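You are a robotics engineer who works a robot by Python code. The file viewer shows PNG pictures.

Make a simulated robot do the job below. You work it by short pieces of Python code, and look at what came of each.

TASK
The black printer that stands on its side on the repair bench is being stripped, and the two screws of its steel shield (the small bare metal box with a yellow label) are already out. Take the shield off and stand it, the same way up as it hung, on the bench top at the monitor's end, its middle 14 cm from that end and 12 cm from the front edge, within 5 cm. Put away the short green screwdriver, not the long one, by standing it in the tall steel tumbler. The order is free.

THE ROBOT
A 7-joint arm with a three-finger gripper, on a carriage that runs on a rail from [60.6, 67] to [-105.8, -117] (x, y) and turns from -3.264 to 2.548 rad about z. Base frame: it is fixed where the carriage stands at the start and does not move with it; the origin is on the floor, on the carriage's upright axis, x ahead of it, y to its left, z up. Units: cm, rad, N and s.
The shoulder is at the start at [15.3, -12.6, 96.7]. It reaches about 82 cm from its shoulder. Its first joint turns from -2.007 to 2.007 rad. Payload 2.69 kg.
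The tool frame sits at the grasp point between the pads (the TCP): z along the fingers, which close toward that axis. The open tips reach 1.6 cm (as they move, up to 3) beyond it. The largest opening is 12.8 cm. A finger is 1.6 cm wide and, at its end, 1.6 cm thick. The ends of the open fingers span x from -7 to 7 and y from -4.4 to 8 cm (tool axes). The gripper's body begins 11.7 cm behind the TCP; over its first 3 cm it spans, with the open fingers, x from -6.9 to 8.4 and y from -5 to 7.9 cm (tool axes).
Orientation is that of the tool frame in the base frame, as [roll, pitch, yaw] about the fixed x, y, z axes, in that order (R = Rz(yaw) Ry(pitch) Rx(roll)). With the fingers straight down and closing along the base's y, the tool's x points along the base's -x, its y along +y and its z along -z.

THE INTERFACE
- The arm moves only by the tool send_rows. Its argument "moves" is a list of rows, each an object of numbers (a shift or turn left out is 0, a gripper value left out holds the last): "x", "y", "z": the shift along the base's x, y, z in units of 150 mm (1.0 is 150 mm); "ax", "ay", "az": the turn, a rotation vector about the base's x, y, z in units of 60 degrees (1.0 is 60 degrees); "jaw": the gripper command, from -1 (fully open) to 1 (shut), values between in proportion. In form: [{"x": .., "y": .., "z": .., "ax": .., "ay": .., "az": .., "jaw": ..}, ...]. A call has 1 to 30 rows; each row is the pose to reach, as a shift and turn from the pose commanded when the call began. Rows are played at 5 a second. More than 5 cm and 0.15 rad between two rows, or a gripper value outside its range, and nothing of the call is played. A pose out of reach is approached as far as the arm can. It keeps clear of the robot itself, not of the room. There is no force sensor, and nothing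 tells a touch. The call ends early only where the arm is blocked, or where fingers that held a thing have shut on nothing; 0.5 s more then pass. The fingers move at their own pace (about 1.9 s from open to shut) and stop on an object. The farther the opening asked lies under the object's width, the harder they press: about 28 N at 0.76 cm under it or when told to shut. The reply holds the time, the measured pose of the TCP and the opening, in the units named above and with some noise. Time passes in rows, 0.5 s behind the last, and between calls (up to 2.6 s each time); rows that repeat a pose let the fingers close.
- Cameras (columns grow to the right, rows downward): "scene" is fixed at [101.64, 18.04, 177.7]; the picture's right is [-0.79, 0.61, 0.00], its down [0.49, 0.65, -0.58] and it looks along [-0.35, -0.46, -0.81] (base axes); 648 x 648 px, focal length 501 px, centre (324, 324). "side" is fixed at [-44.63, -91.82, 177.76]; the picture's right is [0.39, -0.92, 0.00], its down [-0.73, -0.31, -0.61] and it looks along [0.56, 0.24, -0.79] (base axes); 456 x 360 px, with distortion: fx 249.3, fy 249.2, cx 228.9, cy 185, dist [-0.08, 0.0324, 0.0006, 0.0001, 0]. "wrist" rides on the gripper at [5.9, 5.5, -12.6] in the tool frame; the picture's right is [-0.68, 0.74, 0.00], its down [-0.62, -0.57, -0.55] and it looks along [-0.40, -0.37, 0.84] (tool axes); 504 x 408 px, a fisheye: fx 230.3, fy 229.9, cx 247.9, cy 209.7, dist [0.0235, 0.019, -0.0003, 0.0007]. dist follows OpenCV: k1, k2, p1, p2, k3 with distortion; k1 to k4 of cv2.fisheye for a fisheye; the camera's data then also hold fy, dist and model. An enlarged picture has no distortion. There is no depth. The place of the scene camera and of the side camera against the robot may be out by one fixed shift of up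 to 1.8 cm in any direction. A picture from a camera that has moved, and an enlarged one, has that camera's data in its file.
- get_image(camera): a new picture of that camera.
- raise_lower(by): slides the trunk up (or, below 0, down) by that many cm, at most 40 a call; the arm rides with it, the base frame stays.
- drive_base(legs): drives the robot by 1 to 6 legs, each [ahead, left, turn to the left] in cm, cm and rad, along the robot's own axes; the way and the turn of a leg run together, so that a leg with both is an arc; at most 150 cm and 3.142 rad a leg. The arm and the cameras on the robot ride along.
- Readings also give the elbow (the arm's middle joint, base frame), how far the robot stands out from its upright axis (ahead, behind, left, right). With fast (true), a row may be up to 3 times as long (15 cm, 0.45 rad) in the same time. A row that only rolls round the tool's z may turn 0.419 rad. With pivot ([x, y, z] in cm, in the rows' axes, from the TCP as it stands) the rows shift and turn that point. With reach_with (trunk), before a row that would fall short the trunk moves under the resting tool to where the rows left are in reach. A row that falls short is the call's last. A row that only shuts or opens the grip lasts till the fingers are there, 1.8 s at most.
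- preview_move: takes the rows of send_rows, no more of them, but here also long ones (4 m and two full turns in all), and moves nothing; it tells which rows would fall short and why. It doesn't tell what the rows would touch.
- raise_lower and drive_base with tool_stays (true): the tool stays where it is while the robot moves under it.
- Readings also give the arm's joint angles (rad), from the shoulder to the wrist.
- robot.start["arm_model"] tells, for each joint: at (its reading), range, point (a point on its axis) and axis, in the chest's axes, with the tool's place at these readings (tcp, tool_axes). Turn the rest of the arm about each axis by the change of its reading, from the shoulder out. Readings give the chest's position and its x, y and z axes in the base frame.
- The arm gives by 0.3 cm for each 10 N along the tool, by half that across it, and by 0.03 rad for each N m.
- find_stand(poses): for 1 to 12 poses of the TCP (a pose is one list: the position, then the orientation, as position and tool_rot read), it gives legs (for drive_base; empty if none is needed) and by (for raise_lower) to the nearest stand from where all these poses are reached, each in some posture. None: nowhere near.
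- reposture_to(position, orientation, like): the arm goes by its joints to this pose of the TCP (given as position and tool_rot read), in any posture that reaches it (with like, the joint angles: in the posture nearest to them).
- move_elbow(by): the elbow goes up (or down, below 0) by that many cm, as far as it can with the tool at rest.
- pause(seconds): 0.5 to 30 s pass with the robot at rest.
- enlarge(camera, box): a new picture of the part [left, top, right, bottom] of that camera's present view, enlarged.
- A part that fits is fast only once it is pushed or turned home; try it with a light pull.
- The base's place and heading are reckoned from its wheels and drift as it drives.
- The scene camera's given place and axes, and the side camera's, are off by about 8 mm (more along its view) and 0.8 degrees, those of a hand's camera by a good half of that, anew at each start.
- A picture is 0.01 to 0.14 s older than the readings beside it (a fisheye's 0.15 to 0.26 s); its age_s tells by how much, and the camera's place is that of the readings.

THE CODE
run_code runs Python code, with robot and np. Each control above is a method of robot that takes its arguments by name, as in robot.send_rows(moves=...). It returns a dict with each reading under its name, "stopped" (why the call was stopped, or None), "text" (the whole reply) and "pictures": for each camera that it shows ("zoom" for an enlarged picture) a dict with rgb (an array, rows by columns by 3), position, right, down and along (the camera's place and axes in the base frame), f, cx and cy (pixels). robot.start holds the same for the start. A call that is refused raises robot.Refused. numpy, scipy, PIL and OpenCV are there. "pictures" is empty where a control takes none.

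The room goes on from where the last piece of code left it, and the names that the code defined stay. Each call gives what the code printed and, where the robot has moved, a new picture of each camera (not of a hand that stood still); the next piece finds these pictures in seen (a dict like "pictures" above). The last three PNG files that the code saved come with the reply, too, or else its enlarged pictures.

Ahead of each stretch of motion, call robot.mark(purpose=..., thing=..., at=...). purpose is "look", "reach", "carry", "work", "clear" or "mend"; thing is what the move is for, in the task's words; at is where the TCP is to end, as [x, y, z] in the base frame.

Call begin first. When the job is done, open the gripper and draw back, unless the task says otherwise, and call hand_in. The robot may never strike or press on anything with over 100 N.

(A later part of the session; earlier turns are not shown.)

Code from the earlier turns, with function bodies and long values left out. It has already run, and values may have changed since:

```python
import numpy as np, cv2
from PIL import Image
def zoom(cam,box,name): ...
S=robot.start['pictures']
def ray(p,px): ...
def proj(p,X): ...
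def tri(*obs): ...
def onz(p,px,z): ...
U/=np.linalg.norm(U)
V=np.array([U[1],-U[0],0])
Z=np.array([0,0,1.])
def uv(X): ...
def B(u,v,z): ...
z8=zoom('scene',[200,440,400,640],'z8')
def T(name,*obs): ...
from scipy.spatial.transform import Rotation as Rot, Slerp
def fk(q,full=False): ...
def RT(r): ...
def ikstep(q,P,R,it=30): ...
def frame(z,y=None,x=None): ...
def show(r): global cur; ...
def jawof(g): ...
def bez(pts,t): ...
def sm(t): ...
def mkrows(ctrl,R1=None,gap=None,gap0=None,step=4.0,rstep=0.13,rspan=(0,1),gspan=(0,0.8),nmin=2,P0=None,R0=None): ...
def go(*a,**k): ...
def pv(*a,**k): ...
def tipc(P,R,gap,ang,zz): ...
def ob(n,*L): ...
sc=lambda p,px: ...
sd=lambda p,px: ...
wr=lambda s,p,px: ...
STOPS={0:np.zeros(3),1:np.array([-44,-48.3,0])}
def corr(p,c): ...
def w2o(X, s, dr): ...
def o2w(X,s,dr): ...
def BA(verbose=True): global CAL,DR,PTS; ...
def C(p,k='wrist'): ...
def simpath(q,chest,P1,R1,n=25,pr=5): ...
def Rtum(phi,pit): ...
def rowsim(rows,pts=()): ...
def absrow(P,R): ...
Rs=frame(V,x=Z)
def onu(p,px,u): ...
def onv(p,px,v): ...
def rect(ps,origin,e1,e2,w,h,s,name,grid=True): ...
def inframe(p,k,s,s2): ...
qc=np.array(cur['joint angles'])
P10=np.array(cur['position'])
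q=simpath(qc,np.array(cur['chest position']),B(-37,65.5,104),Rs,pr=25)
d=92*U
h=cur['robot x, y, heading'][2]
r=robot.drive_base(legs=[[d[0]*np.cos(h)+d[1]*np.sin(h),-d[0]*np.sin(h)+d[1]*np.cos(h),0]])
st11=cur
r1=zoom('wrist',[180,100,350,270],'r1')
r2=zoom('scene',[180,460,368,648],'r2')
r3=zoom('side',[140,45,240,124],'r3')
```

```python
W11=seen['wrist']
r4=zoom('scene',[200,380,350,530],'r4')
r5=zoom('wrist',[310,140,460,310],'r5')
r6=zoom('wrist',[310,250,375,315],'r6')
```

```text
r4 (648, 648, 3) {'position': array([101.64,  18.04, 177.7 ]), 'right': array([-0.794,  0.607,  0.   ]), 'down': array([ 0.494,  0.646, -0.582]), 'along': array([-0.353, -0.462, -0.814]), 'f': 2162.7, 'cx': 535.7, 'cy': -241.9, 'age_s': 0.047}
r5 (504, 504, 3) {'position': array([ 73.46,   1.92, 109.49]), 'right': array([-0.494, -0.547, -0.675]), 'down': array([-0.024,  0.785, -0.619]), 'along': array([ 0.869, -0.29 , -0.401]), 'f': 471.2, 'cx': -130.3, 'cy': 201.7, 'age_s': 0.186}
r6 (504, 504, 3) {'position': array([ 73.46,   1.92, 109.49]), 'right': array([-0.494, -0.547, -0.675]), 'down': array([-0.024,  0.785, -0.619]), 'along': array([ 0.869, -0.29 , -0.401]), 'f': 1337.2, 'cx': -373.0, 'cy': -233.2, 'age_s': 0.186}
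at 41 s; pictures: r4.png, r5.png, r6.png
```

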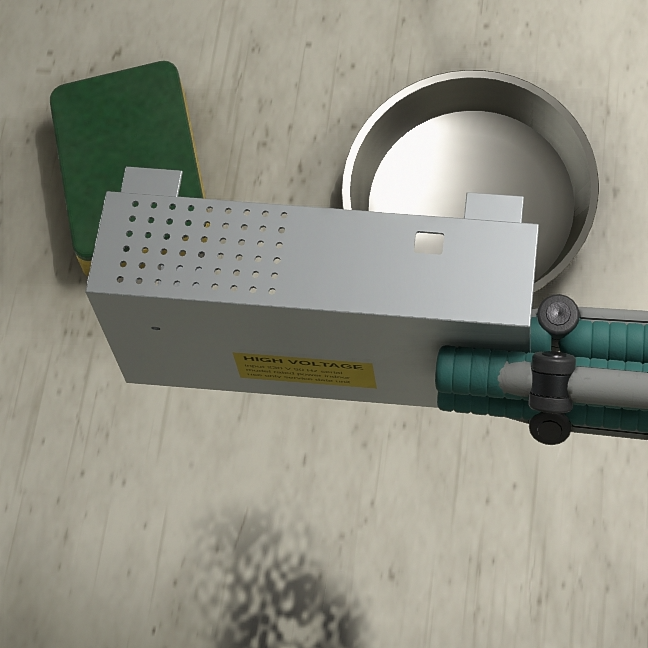

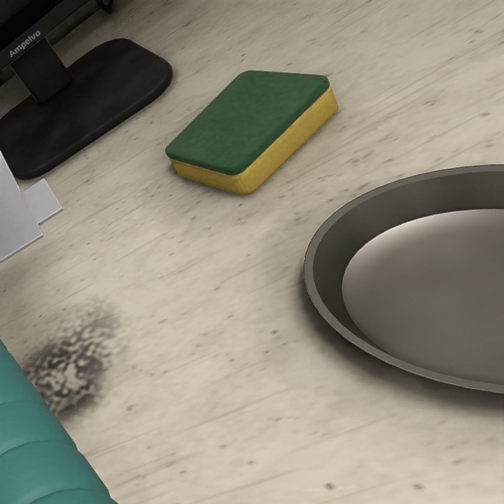

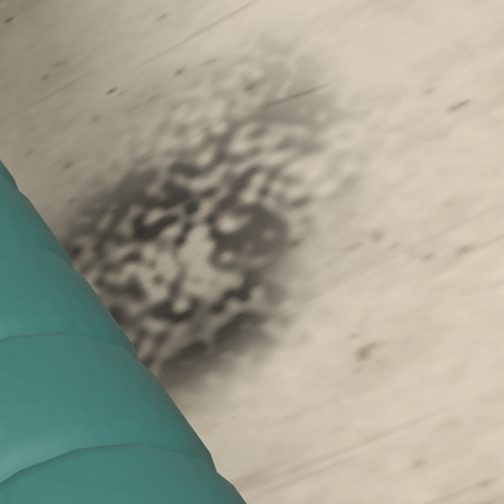

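```python
STOPS[3]=np.array([55.3,60.8,0])
ob('stainA',wr(3,r6,(197,262)),sc(r2,(308,233)))
ob('stainB',wr(3,r6,(252,243)),sc(r2,(311,201)))
ob('spot',wr(3,r5,(329,486)),sc(z8,(421,134)))
ob('c_nto',wr(3,r1,(70,230)),sc(r4,(531,325)),sd(r3,(163,56)))
ob('c_ntf',wr(3,r1,(191,120)),sc(r4,(538,225)))
ob('c_ntab',wr(3,r1,(228,77)),sc(r4,(523,196)))
ob('c_ftab',wr(3,r1,(209,9)),sc(r4,(125,168)))
ob('c_fto',wr(3,r1,(129,91)),sc(r4,(87,291)),sd(r3,(264,35)))
ob('c_fbo',wr(3,r1,(258,227)),sc(r4,(126,382)),sd(r3,(271,96)))
ob('corner',sd(r3,(136,216)),sc(r2,(580,504)))
BA()
P11=np.array(st11['position']);R11=RT(st11)
now=lambda n:w2o(PTS[n],3,DR)
for n in PTS:
    if n.startswith('c_'): print(n,R11.T@(now(n)-P11))
vv=now('c_nto')@V
for px in [(314,437),(417,375)]: X=onv(C(r1),px,vv);print(uv(X),R11.T@(X-P11))
```

```text
{'scene': array([ 0.769,  0.418,  0.672, -0.003, -0.004, -0.005]), 'side': array([0.428, 0.461, 1.81 , 0.007, 0.002, 0.01 ]), 'wrist': array([ 0.407, -0.125, -0.451, -0.011,  0.009, -0.007])} {1: array([-0.938, -0.598,  0.006]), 2: array([ 0.116, -0.19 , -0.002]), 3: array([ 0.695,  0.054, -0.001])}
big collar wrist [-2.807  0.686]
big longtip wrist [ 0.694 -2.135]
big f0_90 wrist [-0.378  2.672]
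big f0_210 wrist [-0.435  3.031]
big f7_90 side [-0.982  2.222]
big f7_-30 side [-0.54   2.617]
c_fbo [55.33 80.07 98.43] now [55.98 80.11 98.43]
c_ftab [ 50.81  79.63 107.17] now [ 51.46  79.67 107.17]
c_fto [ 55.37  80.01 107.11] now [ 56.02  80.05 107.11]
c_ntab [ 50.64  65.71 107.21] now [ 51.3   65.75 107.21]
c_ntf [ 51.65  65.11 107.19] now [ 52.31  65.14 107.19]
c_nto [ 55.19  65.03 107.23] now [ 55.85  65.07 107.23]
collar [-81.72  54.01  64.6 ] now [-81.06  53.97  64.6 ]
corner [70.53 59.27 76.2 ] now [71.19 59.32 76.2 ]
dcorner [-97.48  49.26  67.35] now [-96.81  49.22  67.35]
gbutt [-89.76  55.57  65.68] now [-89.09  55.53  65.68]
longtip [-23.45 107.23  76.72] now [-22.81 107.23  76.72]
rim [ 9.41 83.96 89.03] now [10.06 83.97 89.03]
s_bof [-48.77  68.68  97.8 ] now [-48.11  68.66  97.8 ]
s_tof [-48.86  68.62 106.45] now [-48.21  68.6  106.45]
s_tow [-48.79  83.52 106.57] now [-48.14  83.5  106.57]
spot [48.97 64.21 76.53] now [49.63 64.25 76.53]
stainA [58.67 75.11 76.42] now [59.33 75.16 76.42]
stainB [57.12 75.08 76.32] now [57.77 75.12 76.32]
tip [-71.03  51.53  63.83] now [-70.36  51.49  63.83]
ybutt [-90.27  49.94  65.43] now [-89.6   49.9   65.43]
ycollar [-81.51  49.5   64.79] now [-80.84  49.46  64.79]
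c_fbo [-5.195  0.08  14.154]
c_ftab [ 3.543  4.616 13.78 ]
c_fto [ 3.488  0.05  14.133]
c_ntab [ 3.642  4.853 -0.136]
c_ntf [ 3.632  3.848 -0.751]
c_nto [ 3.673  0.302 -0.843]
[55.48 65.07 98.64] [-4.914  0.671 -0.881]
[52.25 65.07 98.64] [-4.918  3.893 -0.864]
at 41 s; pictures: none, as the robot has not moved
```

```python
ax_=np.cross(V,Z)  # turning about this lifts the far end
Rp=Rot.from_rotvec(ax_*np.radians(0.55)).as_matrix()@R11
print(Rp[:,2],Rp[:,1])
Pd=B(59.35,64.7,82.7)
rows=mkrows([Pd+Z*9,Pd],Rp,step=3.0)
t=robot.preview_move(moves=rows+[absrow(Pd-1.6*Z,Rp),absrow(Pd-1.4*Z-10*V,Rp)])['text'];print(t)
if t.startswith('every'):
    robot.mark(purpose='carry',thing='steel shield',at=B(59.35,64.7,81.4).tolist())
    r=robot.send_rows(moves=rows);show(r);st12=cur
    s1=zoom('wrist',[240,120,400,280],'s1')
    s2=zoom('scene',[215,460,375,620],'s2')
    s3=zoom('side',[150,60,226,120],'s3')
```

```text
[ 0.738 -0.675  0.014] [-0.675 -0.738  0.001]
every row is in reach
stopped None t 43.8 tcp uvz [59.34 64.6  82.98] rot [-0.059, -1.559, 2.462] gap 0.69 q [1.038, 0.616, 1.185, 2.105, -0.22, -2.061, -2.562] base [55.26, 60.73, 0.009] chest [55.03, 60.79, 98.47] elbow [ 59.42  36.49 106.19]
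s1 (504, 504, 3) {'position': array([74.56,  5.22, 88.61]), 'right': array([-0.489, -0.549, -0.678]), 'down': array([-0.019,  0.784, -0.621]), 'along': array([ 0.872, -0.29 , -0.394]), 'f': 598.8, 'cx': 21.3, 'cy': 285.0, 'age_s': 0.157}
s2 (648, 648, 3) {'position': array([101.64,  18.04, 177.7 ]), 'right': array([-0.794,  0.607,  0.   ]), 'down': array([ 0.494,  0.646, -0.582]), 'along': array([-0.353, -0.462, -0.814]), 'f': 2027.5, 'cx': 441.4, 'cy': -550.8, 'age_s': 0.018}
s3 (360, 456, 3) {'position': array([-44.63, -91.82, 177.76]), 'right': array([ 0.39 , -0.921,  0.   ]), 'down': array([-0.73 , -0.309, -0.61 ]), 'along': array([ 0.561,  0.238, -0.793]), 'f': 1422.4, 'cx': 467.4, 'cy': 732.6, 'age_s': 0.032}
at 44 s; pictures: scene, wrist, side, s1.png, s2.png, s3.png
```

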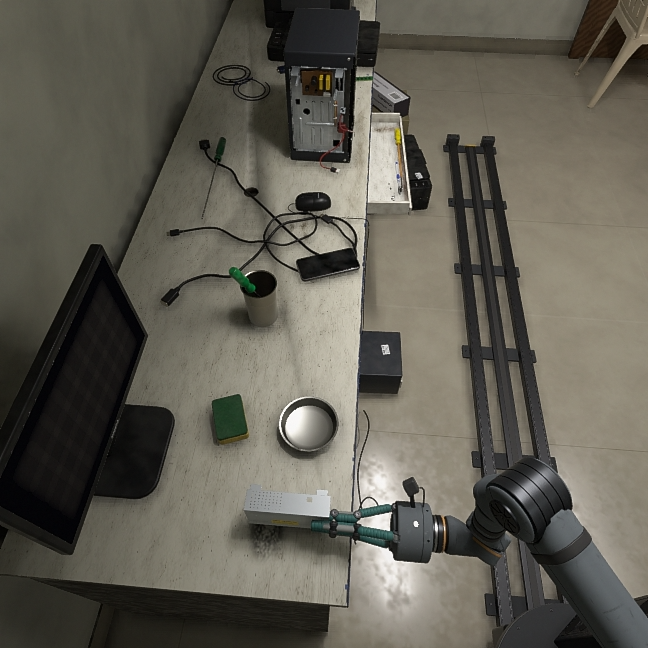

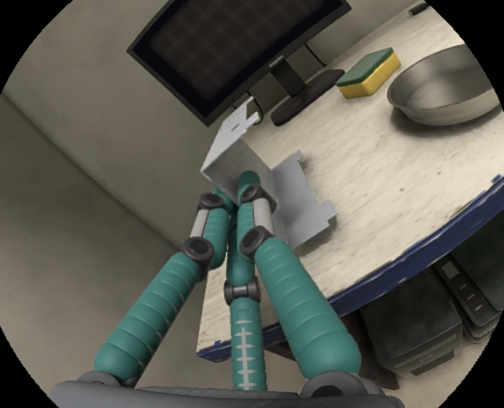

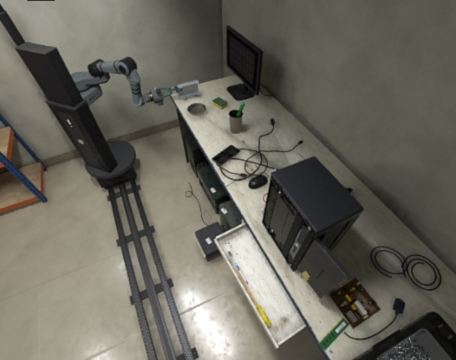

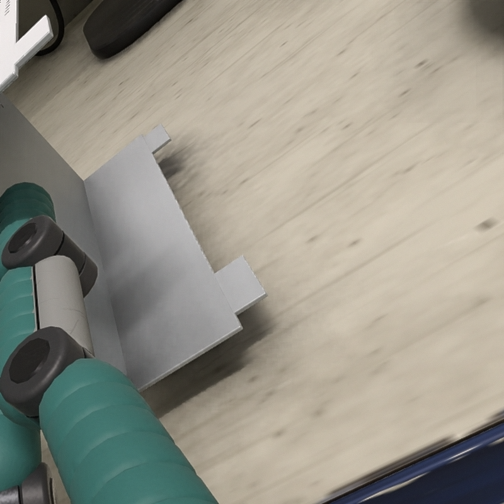

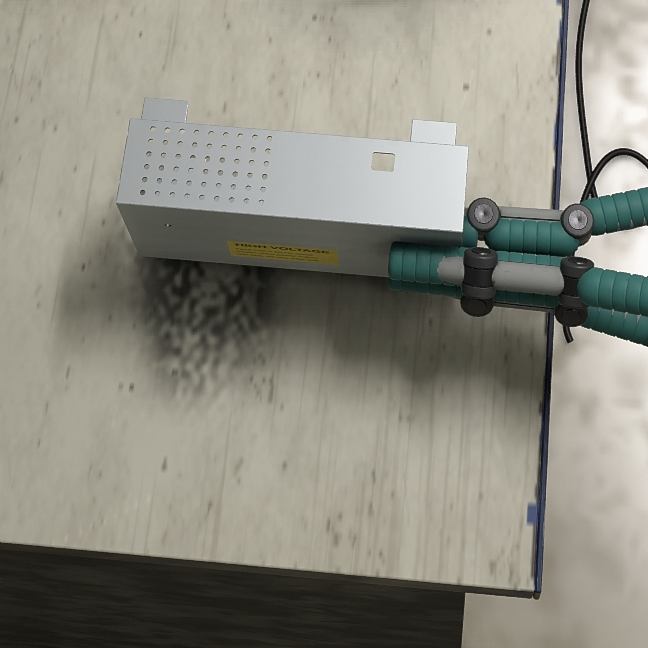

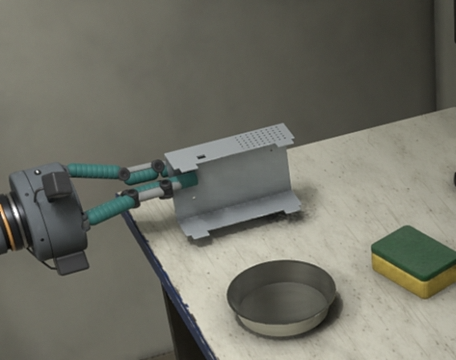

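```python
W12=seen['wrist']
ob('spot',wr(3,s1,(485,225)),sc(s2,(465,87)))
ob('corner',wr(3,W12,(196,353)))
ob('d_fbo',wr(3,s1,(85,182)),sc(s2,(141,256)),sd(s3,(291,190)))
ob('d_ntab',wr(3,s1,(54,35)),sc(s2,(457,123)))
ob('d_nbf',wr(3,s1,(243,329)),sd(s3,(185,236)))
ob('d_nbtab',wr(3,s1,(267,295)),sd(s3,(193,239)))
ob('d_fbtab',wr(3,s1,(163,126)),sd(s3,(300,209)))
ob('d_nto',sc(s2,(464,231)),sd(s3,(163,154)))
ob('d_fto',sc(s2,(117,203)),sd(s3,(284,122)))
BA(False)
P12=np.array(st12['position']);R12=RT(st12)
for n in PTS:
    if n.startswith('d_') or n in('spot','corner','stainA','stainB'): print(n,uv(now(n)),R12.T@(now(n)-P12))
T('spot w-w',(C(s1),(485,225)),(C(r5),(329,486)))
T('spot w-s',(C(s1),(485,225)),(inframe(s2,'scene',0,3),(465,87)))
T('fbo w-s',(C(s1),(85,182)),(inframe(s2,'scene',0,3),(141,256)))
print(uv(onv(C(s1),(243,329),now('d_nto')@V)))
```

```text
corner [71.22 59.5  76.03] [ -6.896 -11.865  -5.222]
d_fbo [59.15 78.85 77.73] [-5.422  0.139 14.189]
d_fbtab [54.57 78.14 77.78] [-5.354  4.724 13.5  ]
d_fto [59.21 78.8  86.73] [ 3.582  0.076 14.25 ]
d_nbf [55.4  63.63 77.91] [-5.058  3.944 -1.009]
d_nbtab [54.48 64.33 77.86] [-5.116  4.864 -0.313]
d_ntab [54.49 64.44 86.38] [ 3.409  4.839 -0.103]
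d_nto [59.09 63.76 86.56] [ 3.587  0.247 -0.797]
spot [49.55 64.35 76.17] [-6.8    9.796 -0.292]
stainA [59.31 75.26 76.27] [-6.835 -0.003 10.585]
stainB [57.75 75.23 76.16] [-6.944  1.558 10.555]
spot w-w [80.96 -6.39 76.18] uv [49.57 64.34 76.18] [0.02, 0.02]
spot w-s [80.96 -6.43 76.15] uv [49.54 64.36 76.15] [0.0, 0.0]
fbo w-s [98.16 -9.06 77.66] uv [59.12 78.88 77.66] [0.07, 0.07]
[55.42 63.76 77.8 ]
at 44 s; pictures: none, as the robot has not moved
```

```python
r=go([P12-1.68*Z+0.1*V],R12,step=0.7)
s4=zoom('wrist',[240,120,400,280],'s4')
s5=zoom('side',[150,60,226,120],'s5')
```

```text
5 rows
stopped None t 45.0 tcp uvz [59.42 64.67 81.39] rot [0.176, -1.553, 2.231] gap 0.69 q [1.037, 0.614, 1.246, 2.053, -0.213, -2.075, -2.566] base [55.26, 60.74, 0.009] chest [55.03, 60.84, 98.63] elbow [ 59.04  37.01 104.52]
s4 (504, 504, 3) {'position': array([74.68,  5.2 , 87.15]), 'right': array([-0.485, -0.556, -0.674]), 'down': array([-0.022,  0.779, -0.627]), 'along': array([ 0.874, -0.29 , -0.39 ]), 'f': 598.8, 'cx': 21.3, 'cy': 285.0, 'age_s': 0.162}
s5 (360, 456, 3) {'position': array([-44.63, -91.82, 177.76]), 'right': array([ 0.39 , -0.921,  0.   ]), 'down': array([-0.73 , -0.309, -0.61 ]), 'along': array([ 0.561,  0.238, -0.793]), 'f': 1422.4, 'cx': 467.4, 'cy': 732.6, 'age_s': 0.036}
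at 45 s; pictures: scene, wrist, side, s4.png, s5.png
```

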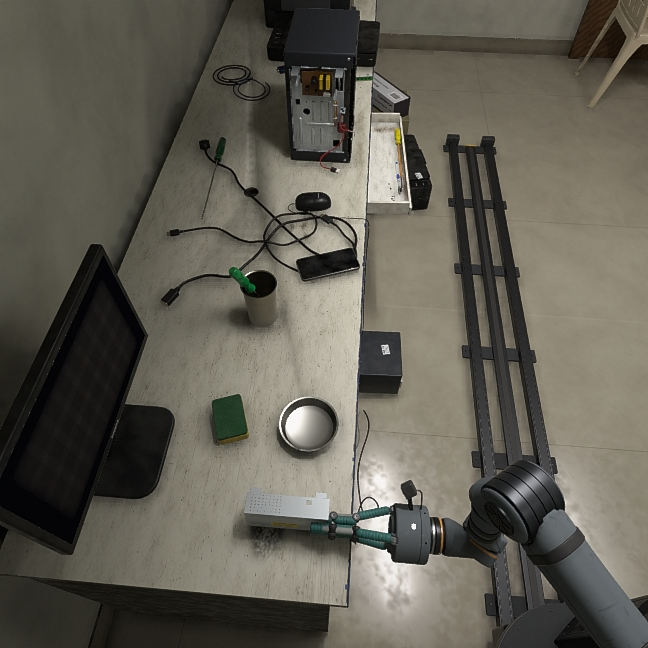

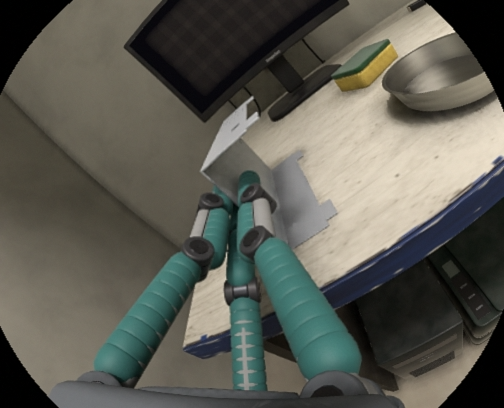

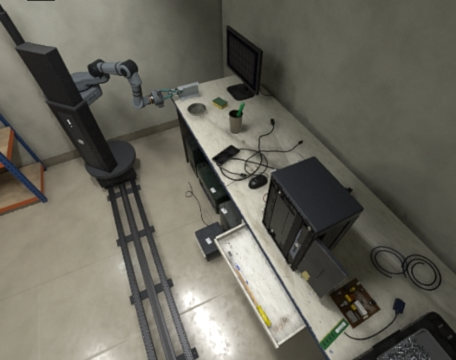

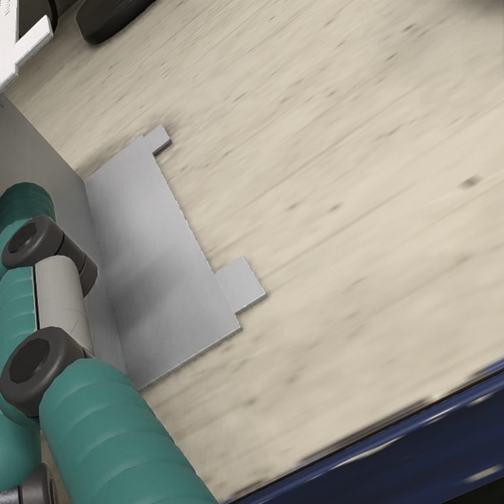

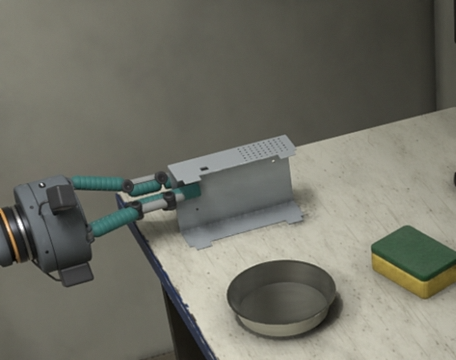

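```python
P13=np.array(cur['position']);R13=RT(cur)
Pe=P13-10*V+7*Z-2*U
rows=[dict(x=0.,y=0.,z=0.,ax=0.,ay=0.,az=0.,jaw=jawof(3.4))]+mkrows([P13-7*V+0.4*U,P13-10*V+0.4*U,Pe],R13,gap=12.8,gap0=3.4,gspan=(0.55,1.0),step=1.8)
for w in rows: print(uv(15*np.array([w['x'],w['y'],w['z']])),round(w['jaw'],2))
t=robot.preview_move(moves=rows)['text'];print(t)
if t.startswith('every'):
    robot.mark(purpose='clear',thing='steel shield',at=Pe.tolist())
    r=robot.send_rows(moves=rows);show(r)
    t1=zoom('scene',[215,460,375,620],'t1')
    t2=zoom('side',[160,65,260,144],'t2')
    t3=zoom('scene',[150,0,490,340],'t3')
```

```text
[0. 0. 0.] 0.47
[ 0.02 -0.42  0.  ] 0.47
[ 0.09 -1.66  0.  ] 0.47
[ 0.16 -3.32  0.04] 0.47
[ 0.2  -4.98  0.16] 0.47
[ 0.16 -6.62  0.47] 0.47
[-0.04 -8.1   1.17] 0.47
[-0.43 -9.15  2.39] 0.19
[-0.93 -9.7   3.87] -0.11
[-1.46 -9.94  5.43] -0.41
[ -1.87 -10.     6.61] -0.7
[ -2. -10.   7.] -1.0
every row is in reach
stopped None t 48.3 tcp uvz [57.11 54.86 88.02] rot [0.387, -1.561, 2.02] gap 12.77 q [1.258, 0.66, 1.005, 2.428, -0.482, -2.087, -2.707] base [55.26, 60.74, 0.009] chest [55.05, 60.79, 98.64] elbow [ 54.36  27.96 111.21]
t1 (648, 648, 3) {'position': array([101.64,  18.04, 177.7 ]), 'right': array([-0.794,  0.607,  0.   ]), 'down': array([ 0.494,  0.646, -0.582]), 'along': array([-0.353, -0.462, -0.814]), 'f': 2027.5, 'cx': 441.4, 'cy': -550.8, 'age_s': 0.034}
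t2 (360, 456, 3) {'position': array([-44.63, -91.82, 177.76]), 'right': array([ 0.39 , -0.921,  0.   ]), 'down': array([-0.73 , -0.309, -0.61 ]), 'along': array([ 0.561,  0.238, -0.793]), 'f': 1095.5, 'cx': 313.2, 'cy': 540.2, 'age_s': 0.015}
t3 (648, 648, 3) {'position': array([101.64,  18.04, 177.7 ]), 'right': array([-0.794,  0.607,  0.   ]), 'down': array([ 0.494,  0.646, -0.582]), 'along': array([-0.353, -0.462, -0.814]), 'f': 954.1, 'cx': 331.6, 'cy': 617.5, 'age_s': 0.034}
at 48 s; pictures: scene, wrist, side, t1.png, t2.png, t3.png
```

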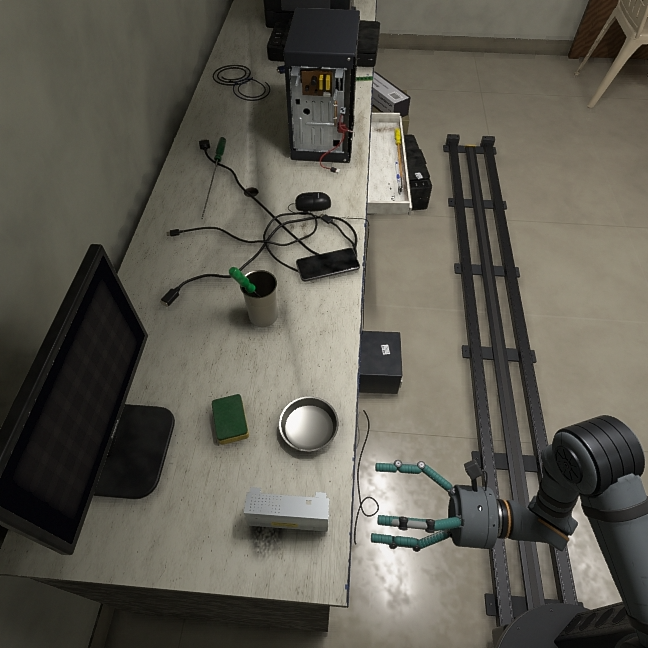

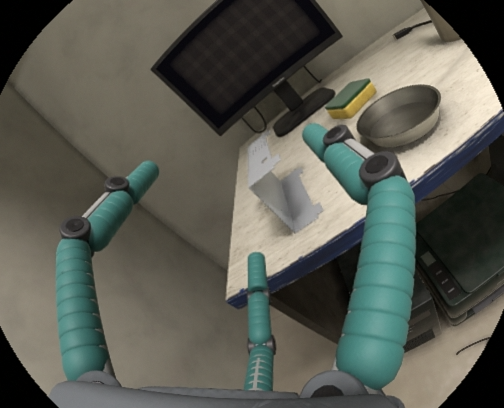

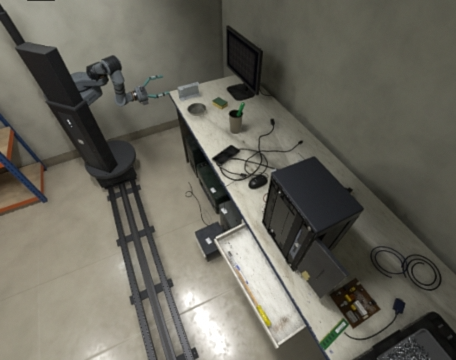

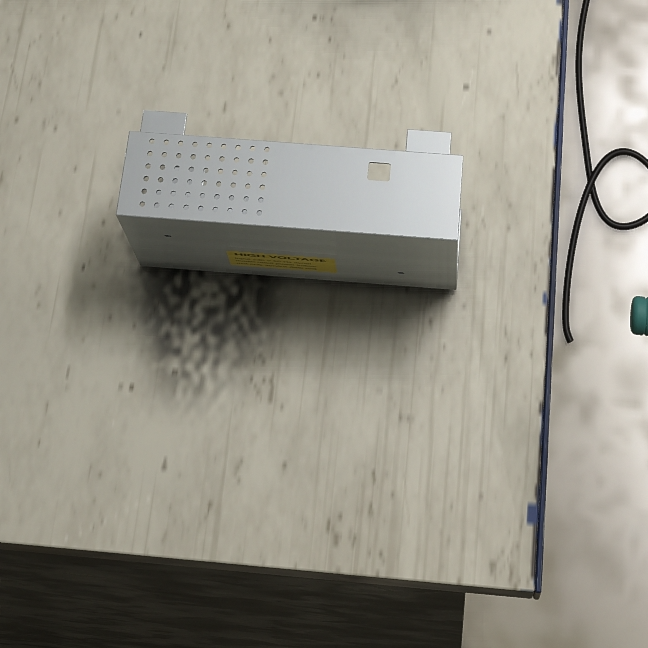

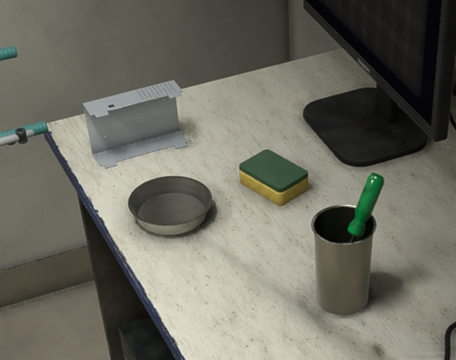

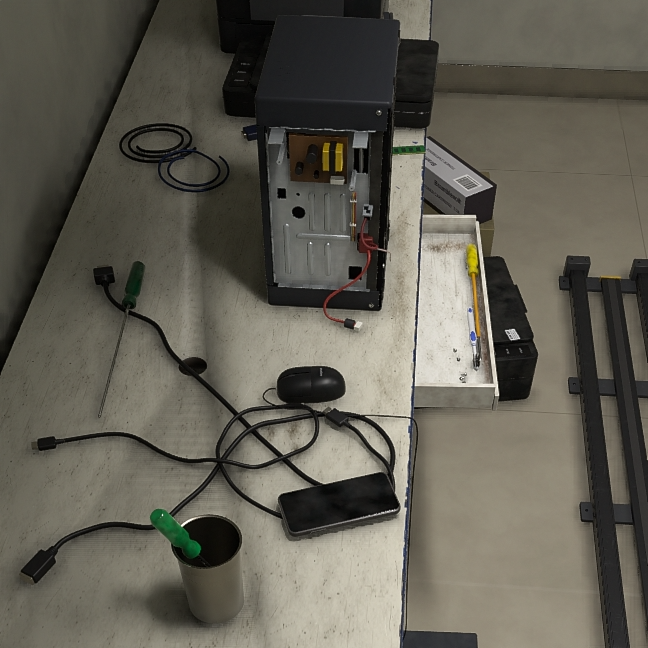

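```python
c=C(t1,'scene')
top=np.mean([onz(c,px,85.15) for px in [(129,131),(463,156),(458,240),(117,214)]],axis=0)
cor=onz(c,(540,593),76.15);e2=onz(c,(250,566),76.15);f2=onz(c,(555,250),76.15)
print('from end',(e2-top)@U,'from front',(top-f2)@V)
a=S['scene']['rgb'].astype(float);b=seen['scene']['rgb'].astype(float)
d=np.abs(cv2.GaussianBlur(a,(3,3),0)-cv2.GaussianBlur(b,(3,3),0)).max(2)
Image.fromarray(np.clip(d*4,0,255).astype(np.uint8)).save('diff.png')
```

```text
from end 13.907093769557866 from front 12.041186505672563
at 48 s; pictures: diff.png
```

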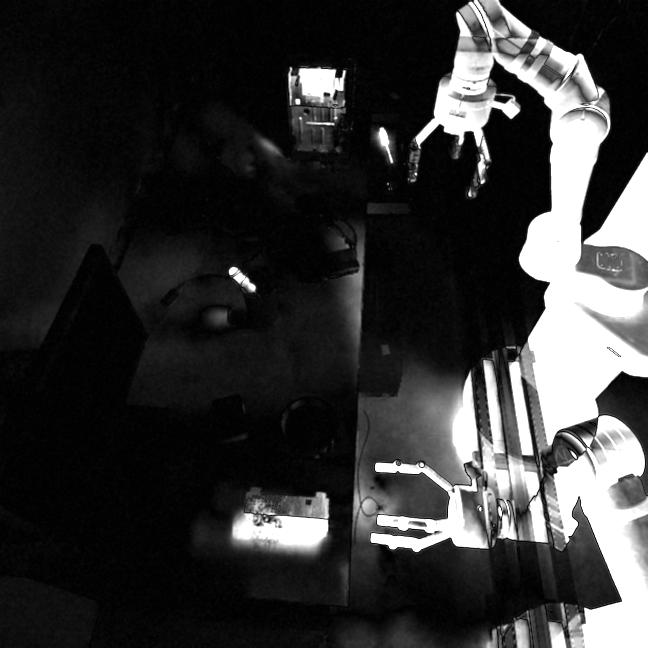

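Request:
hand_in()

```text
Handed in.
```

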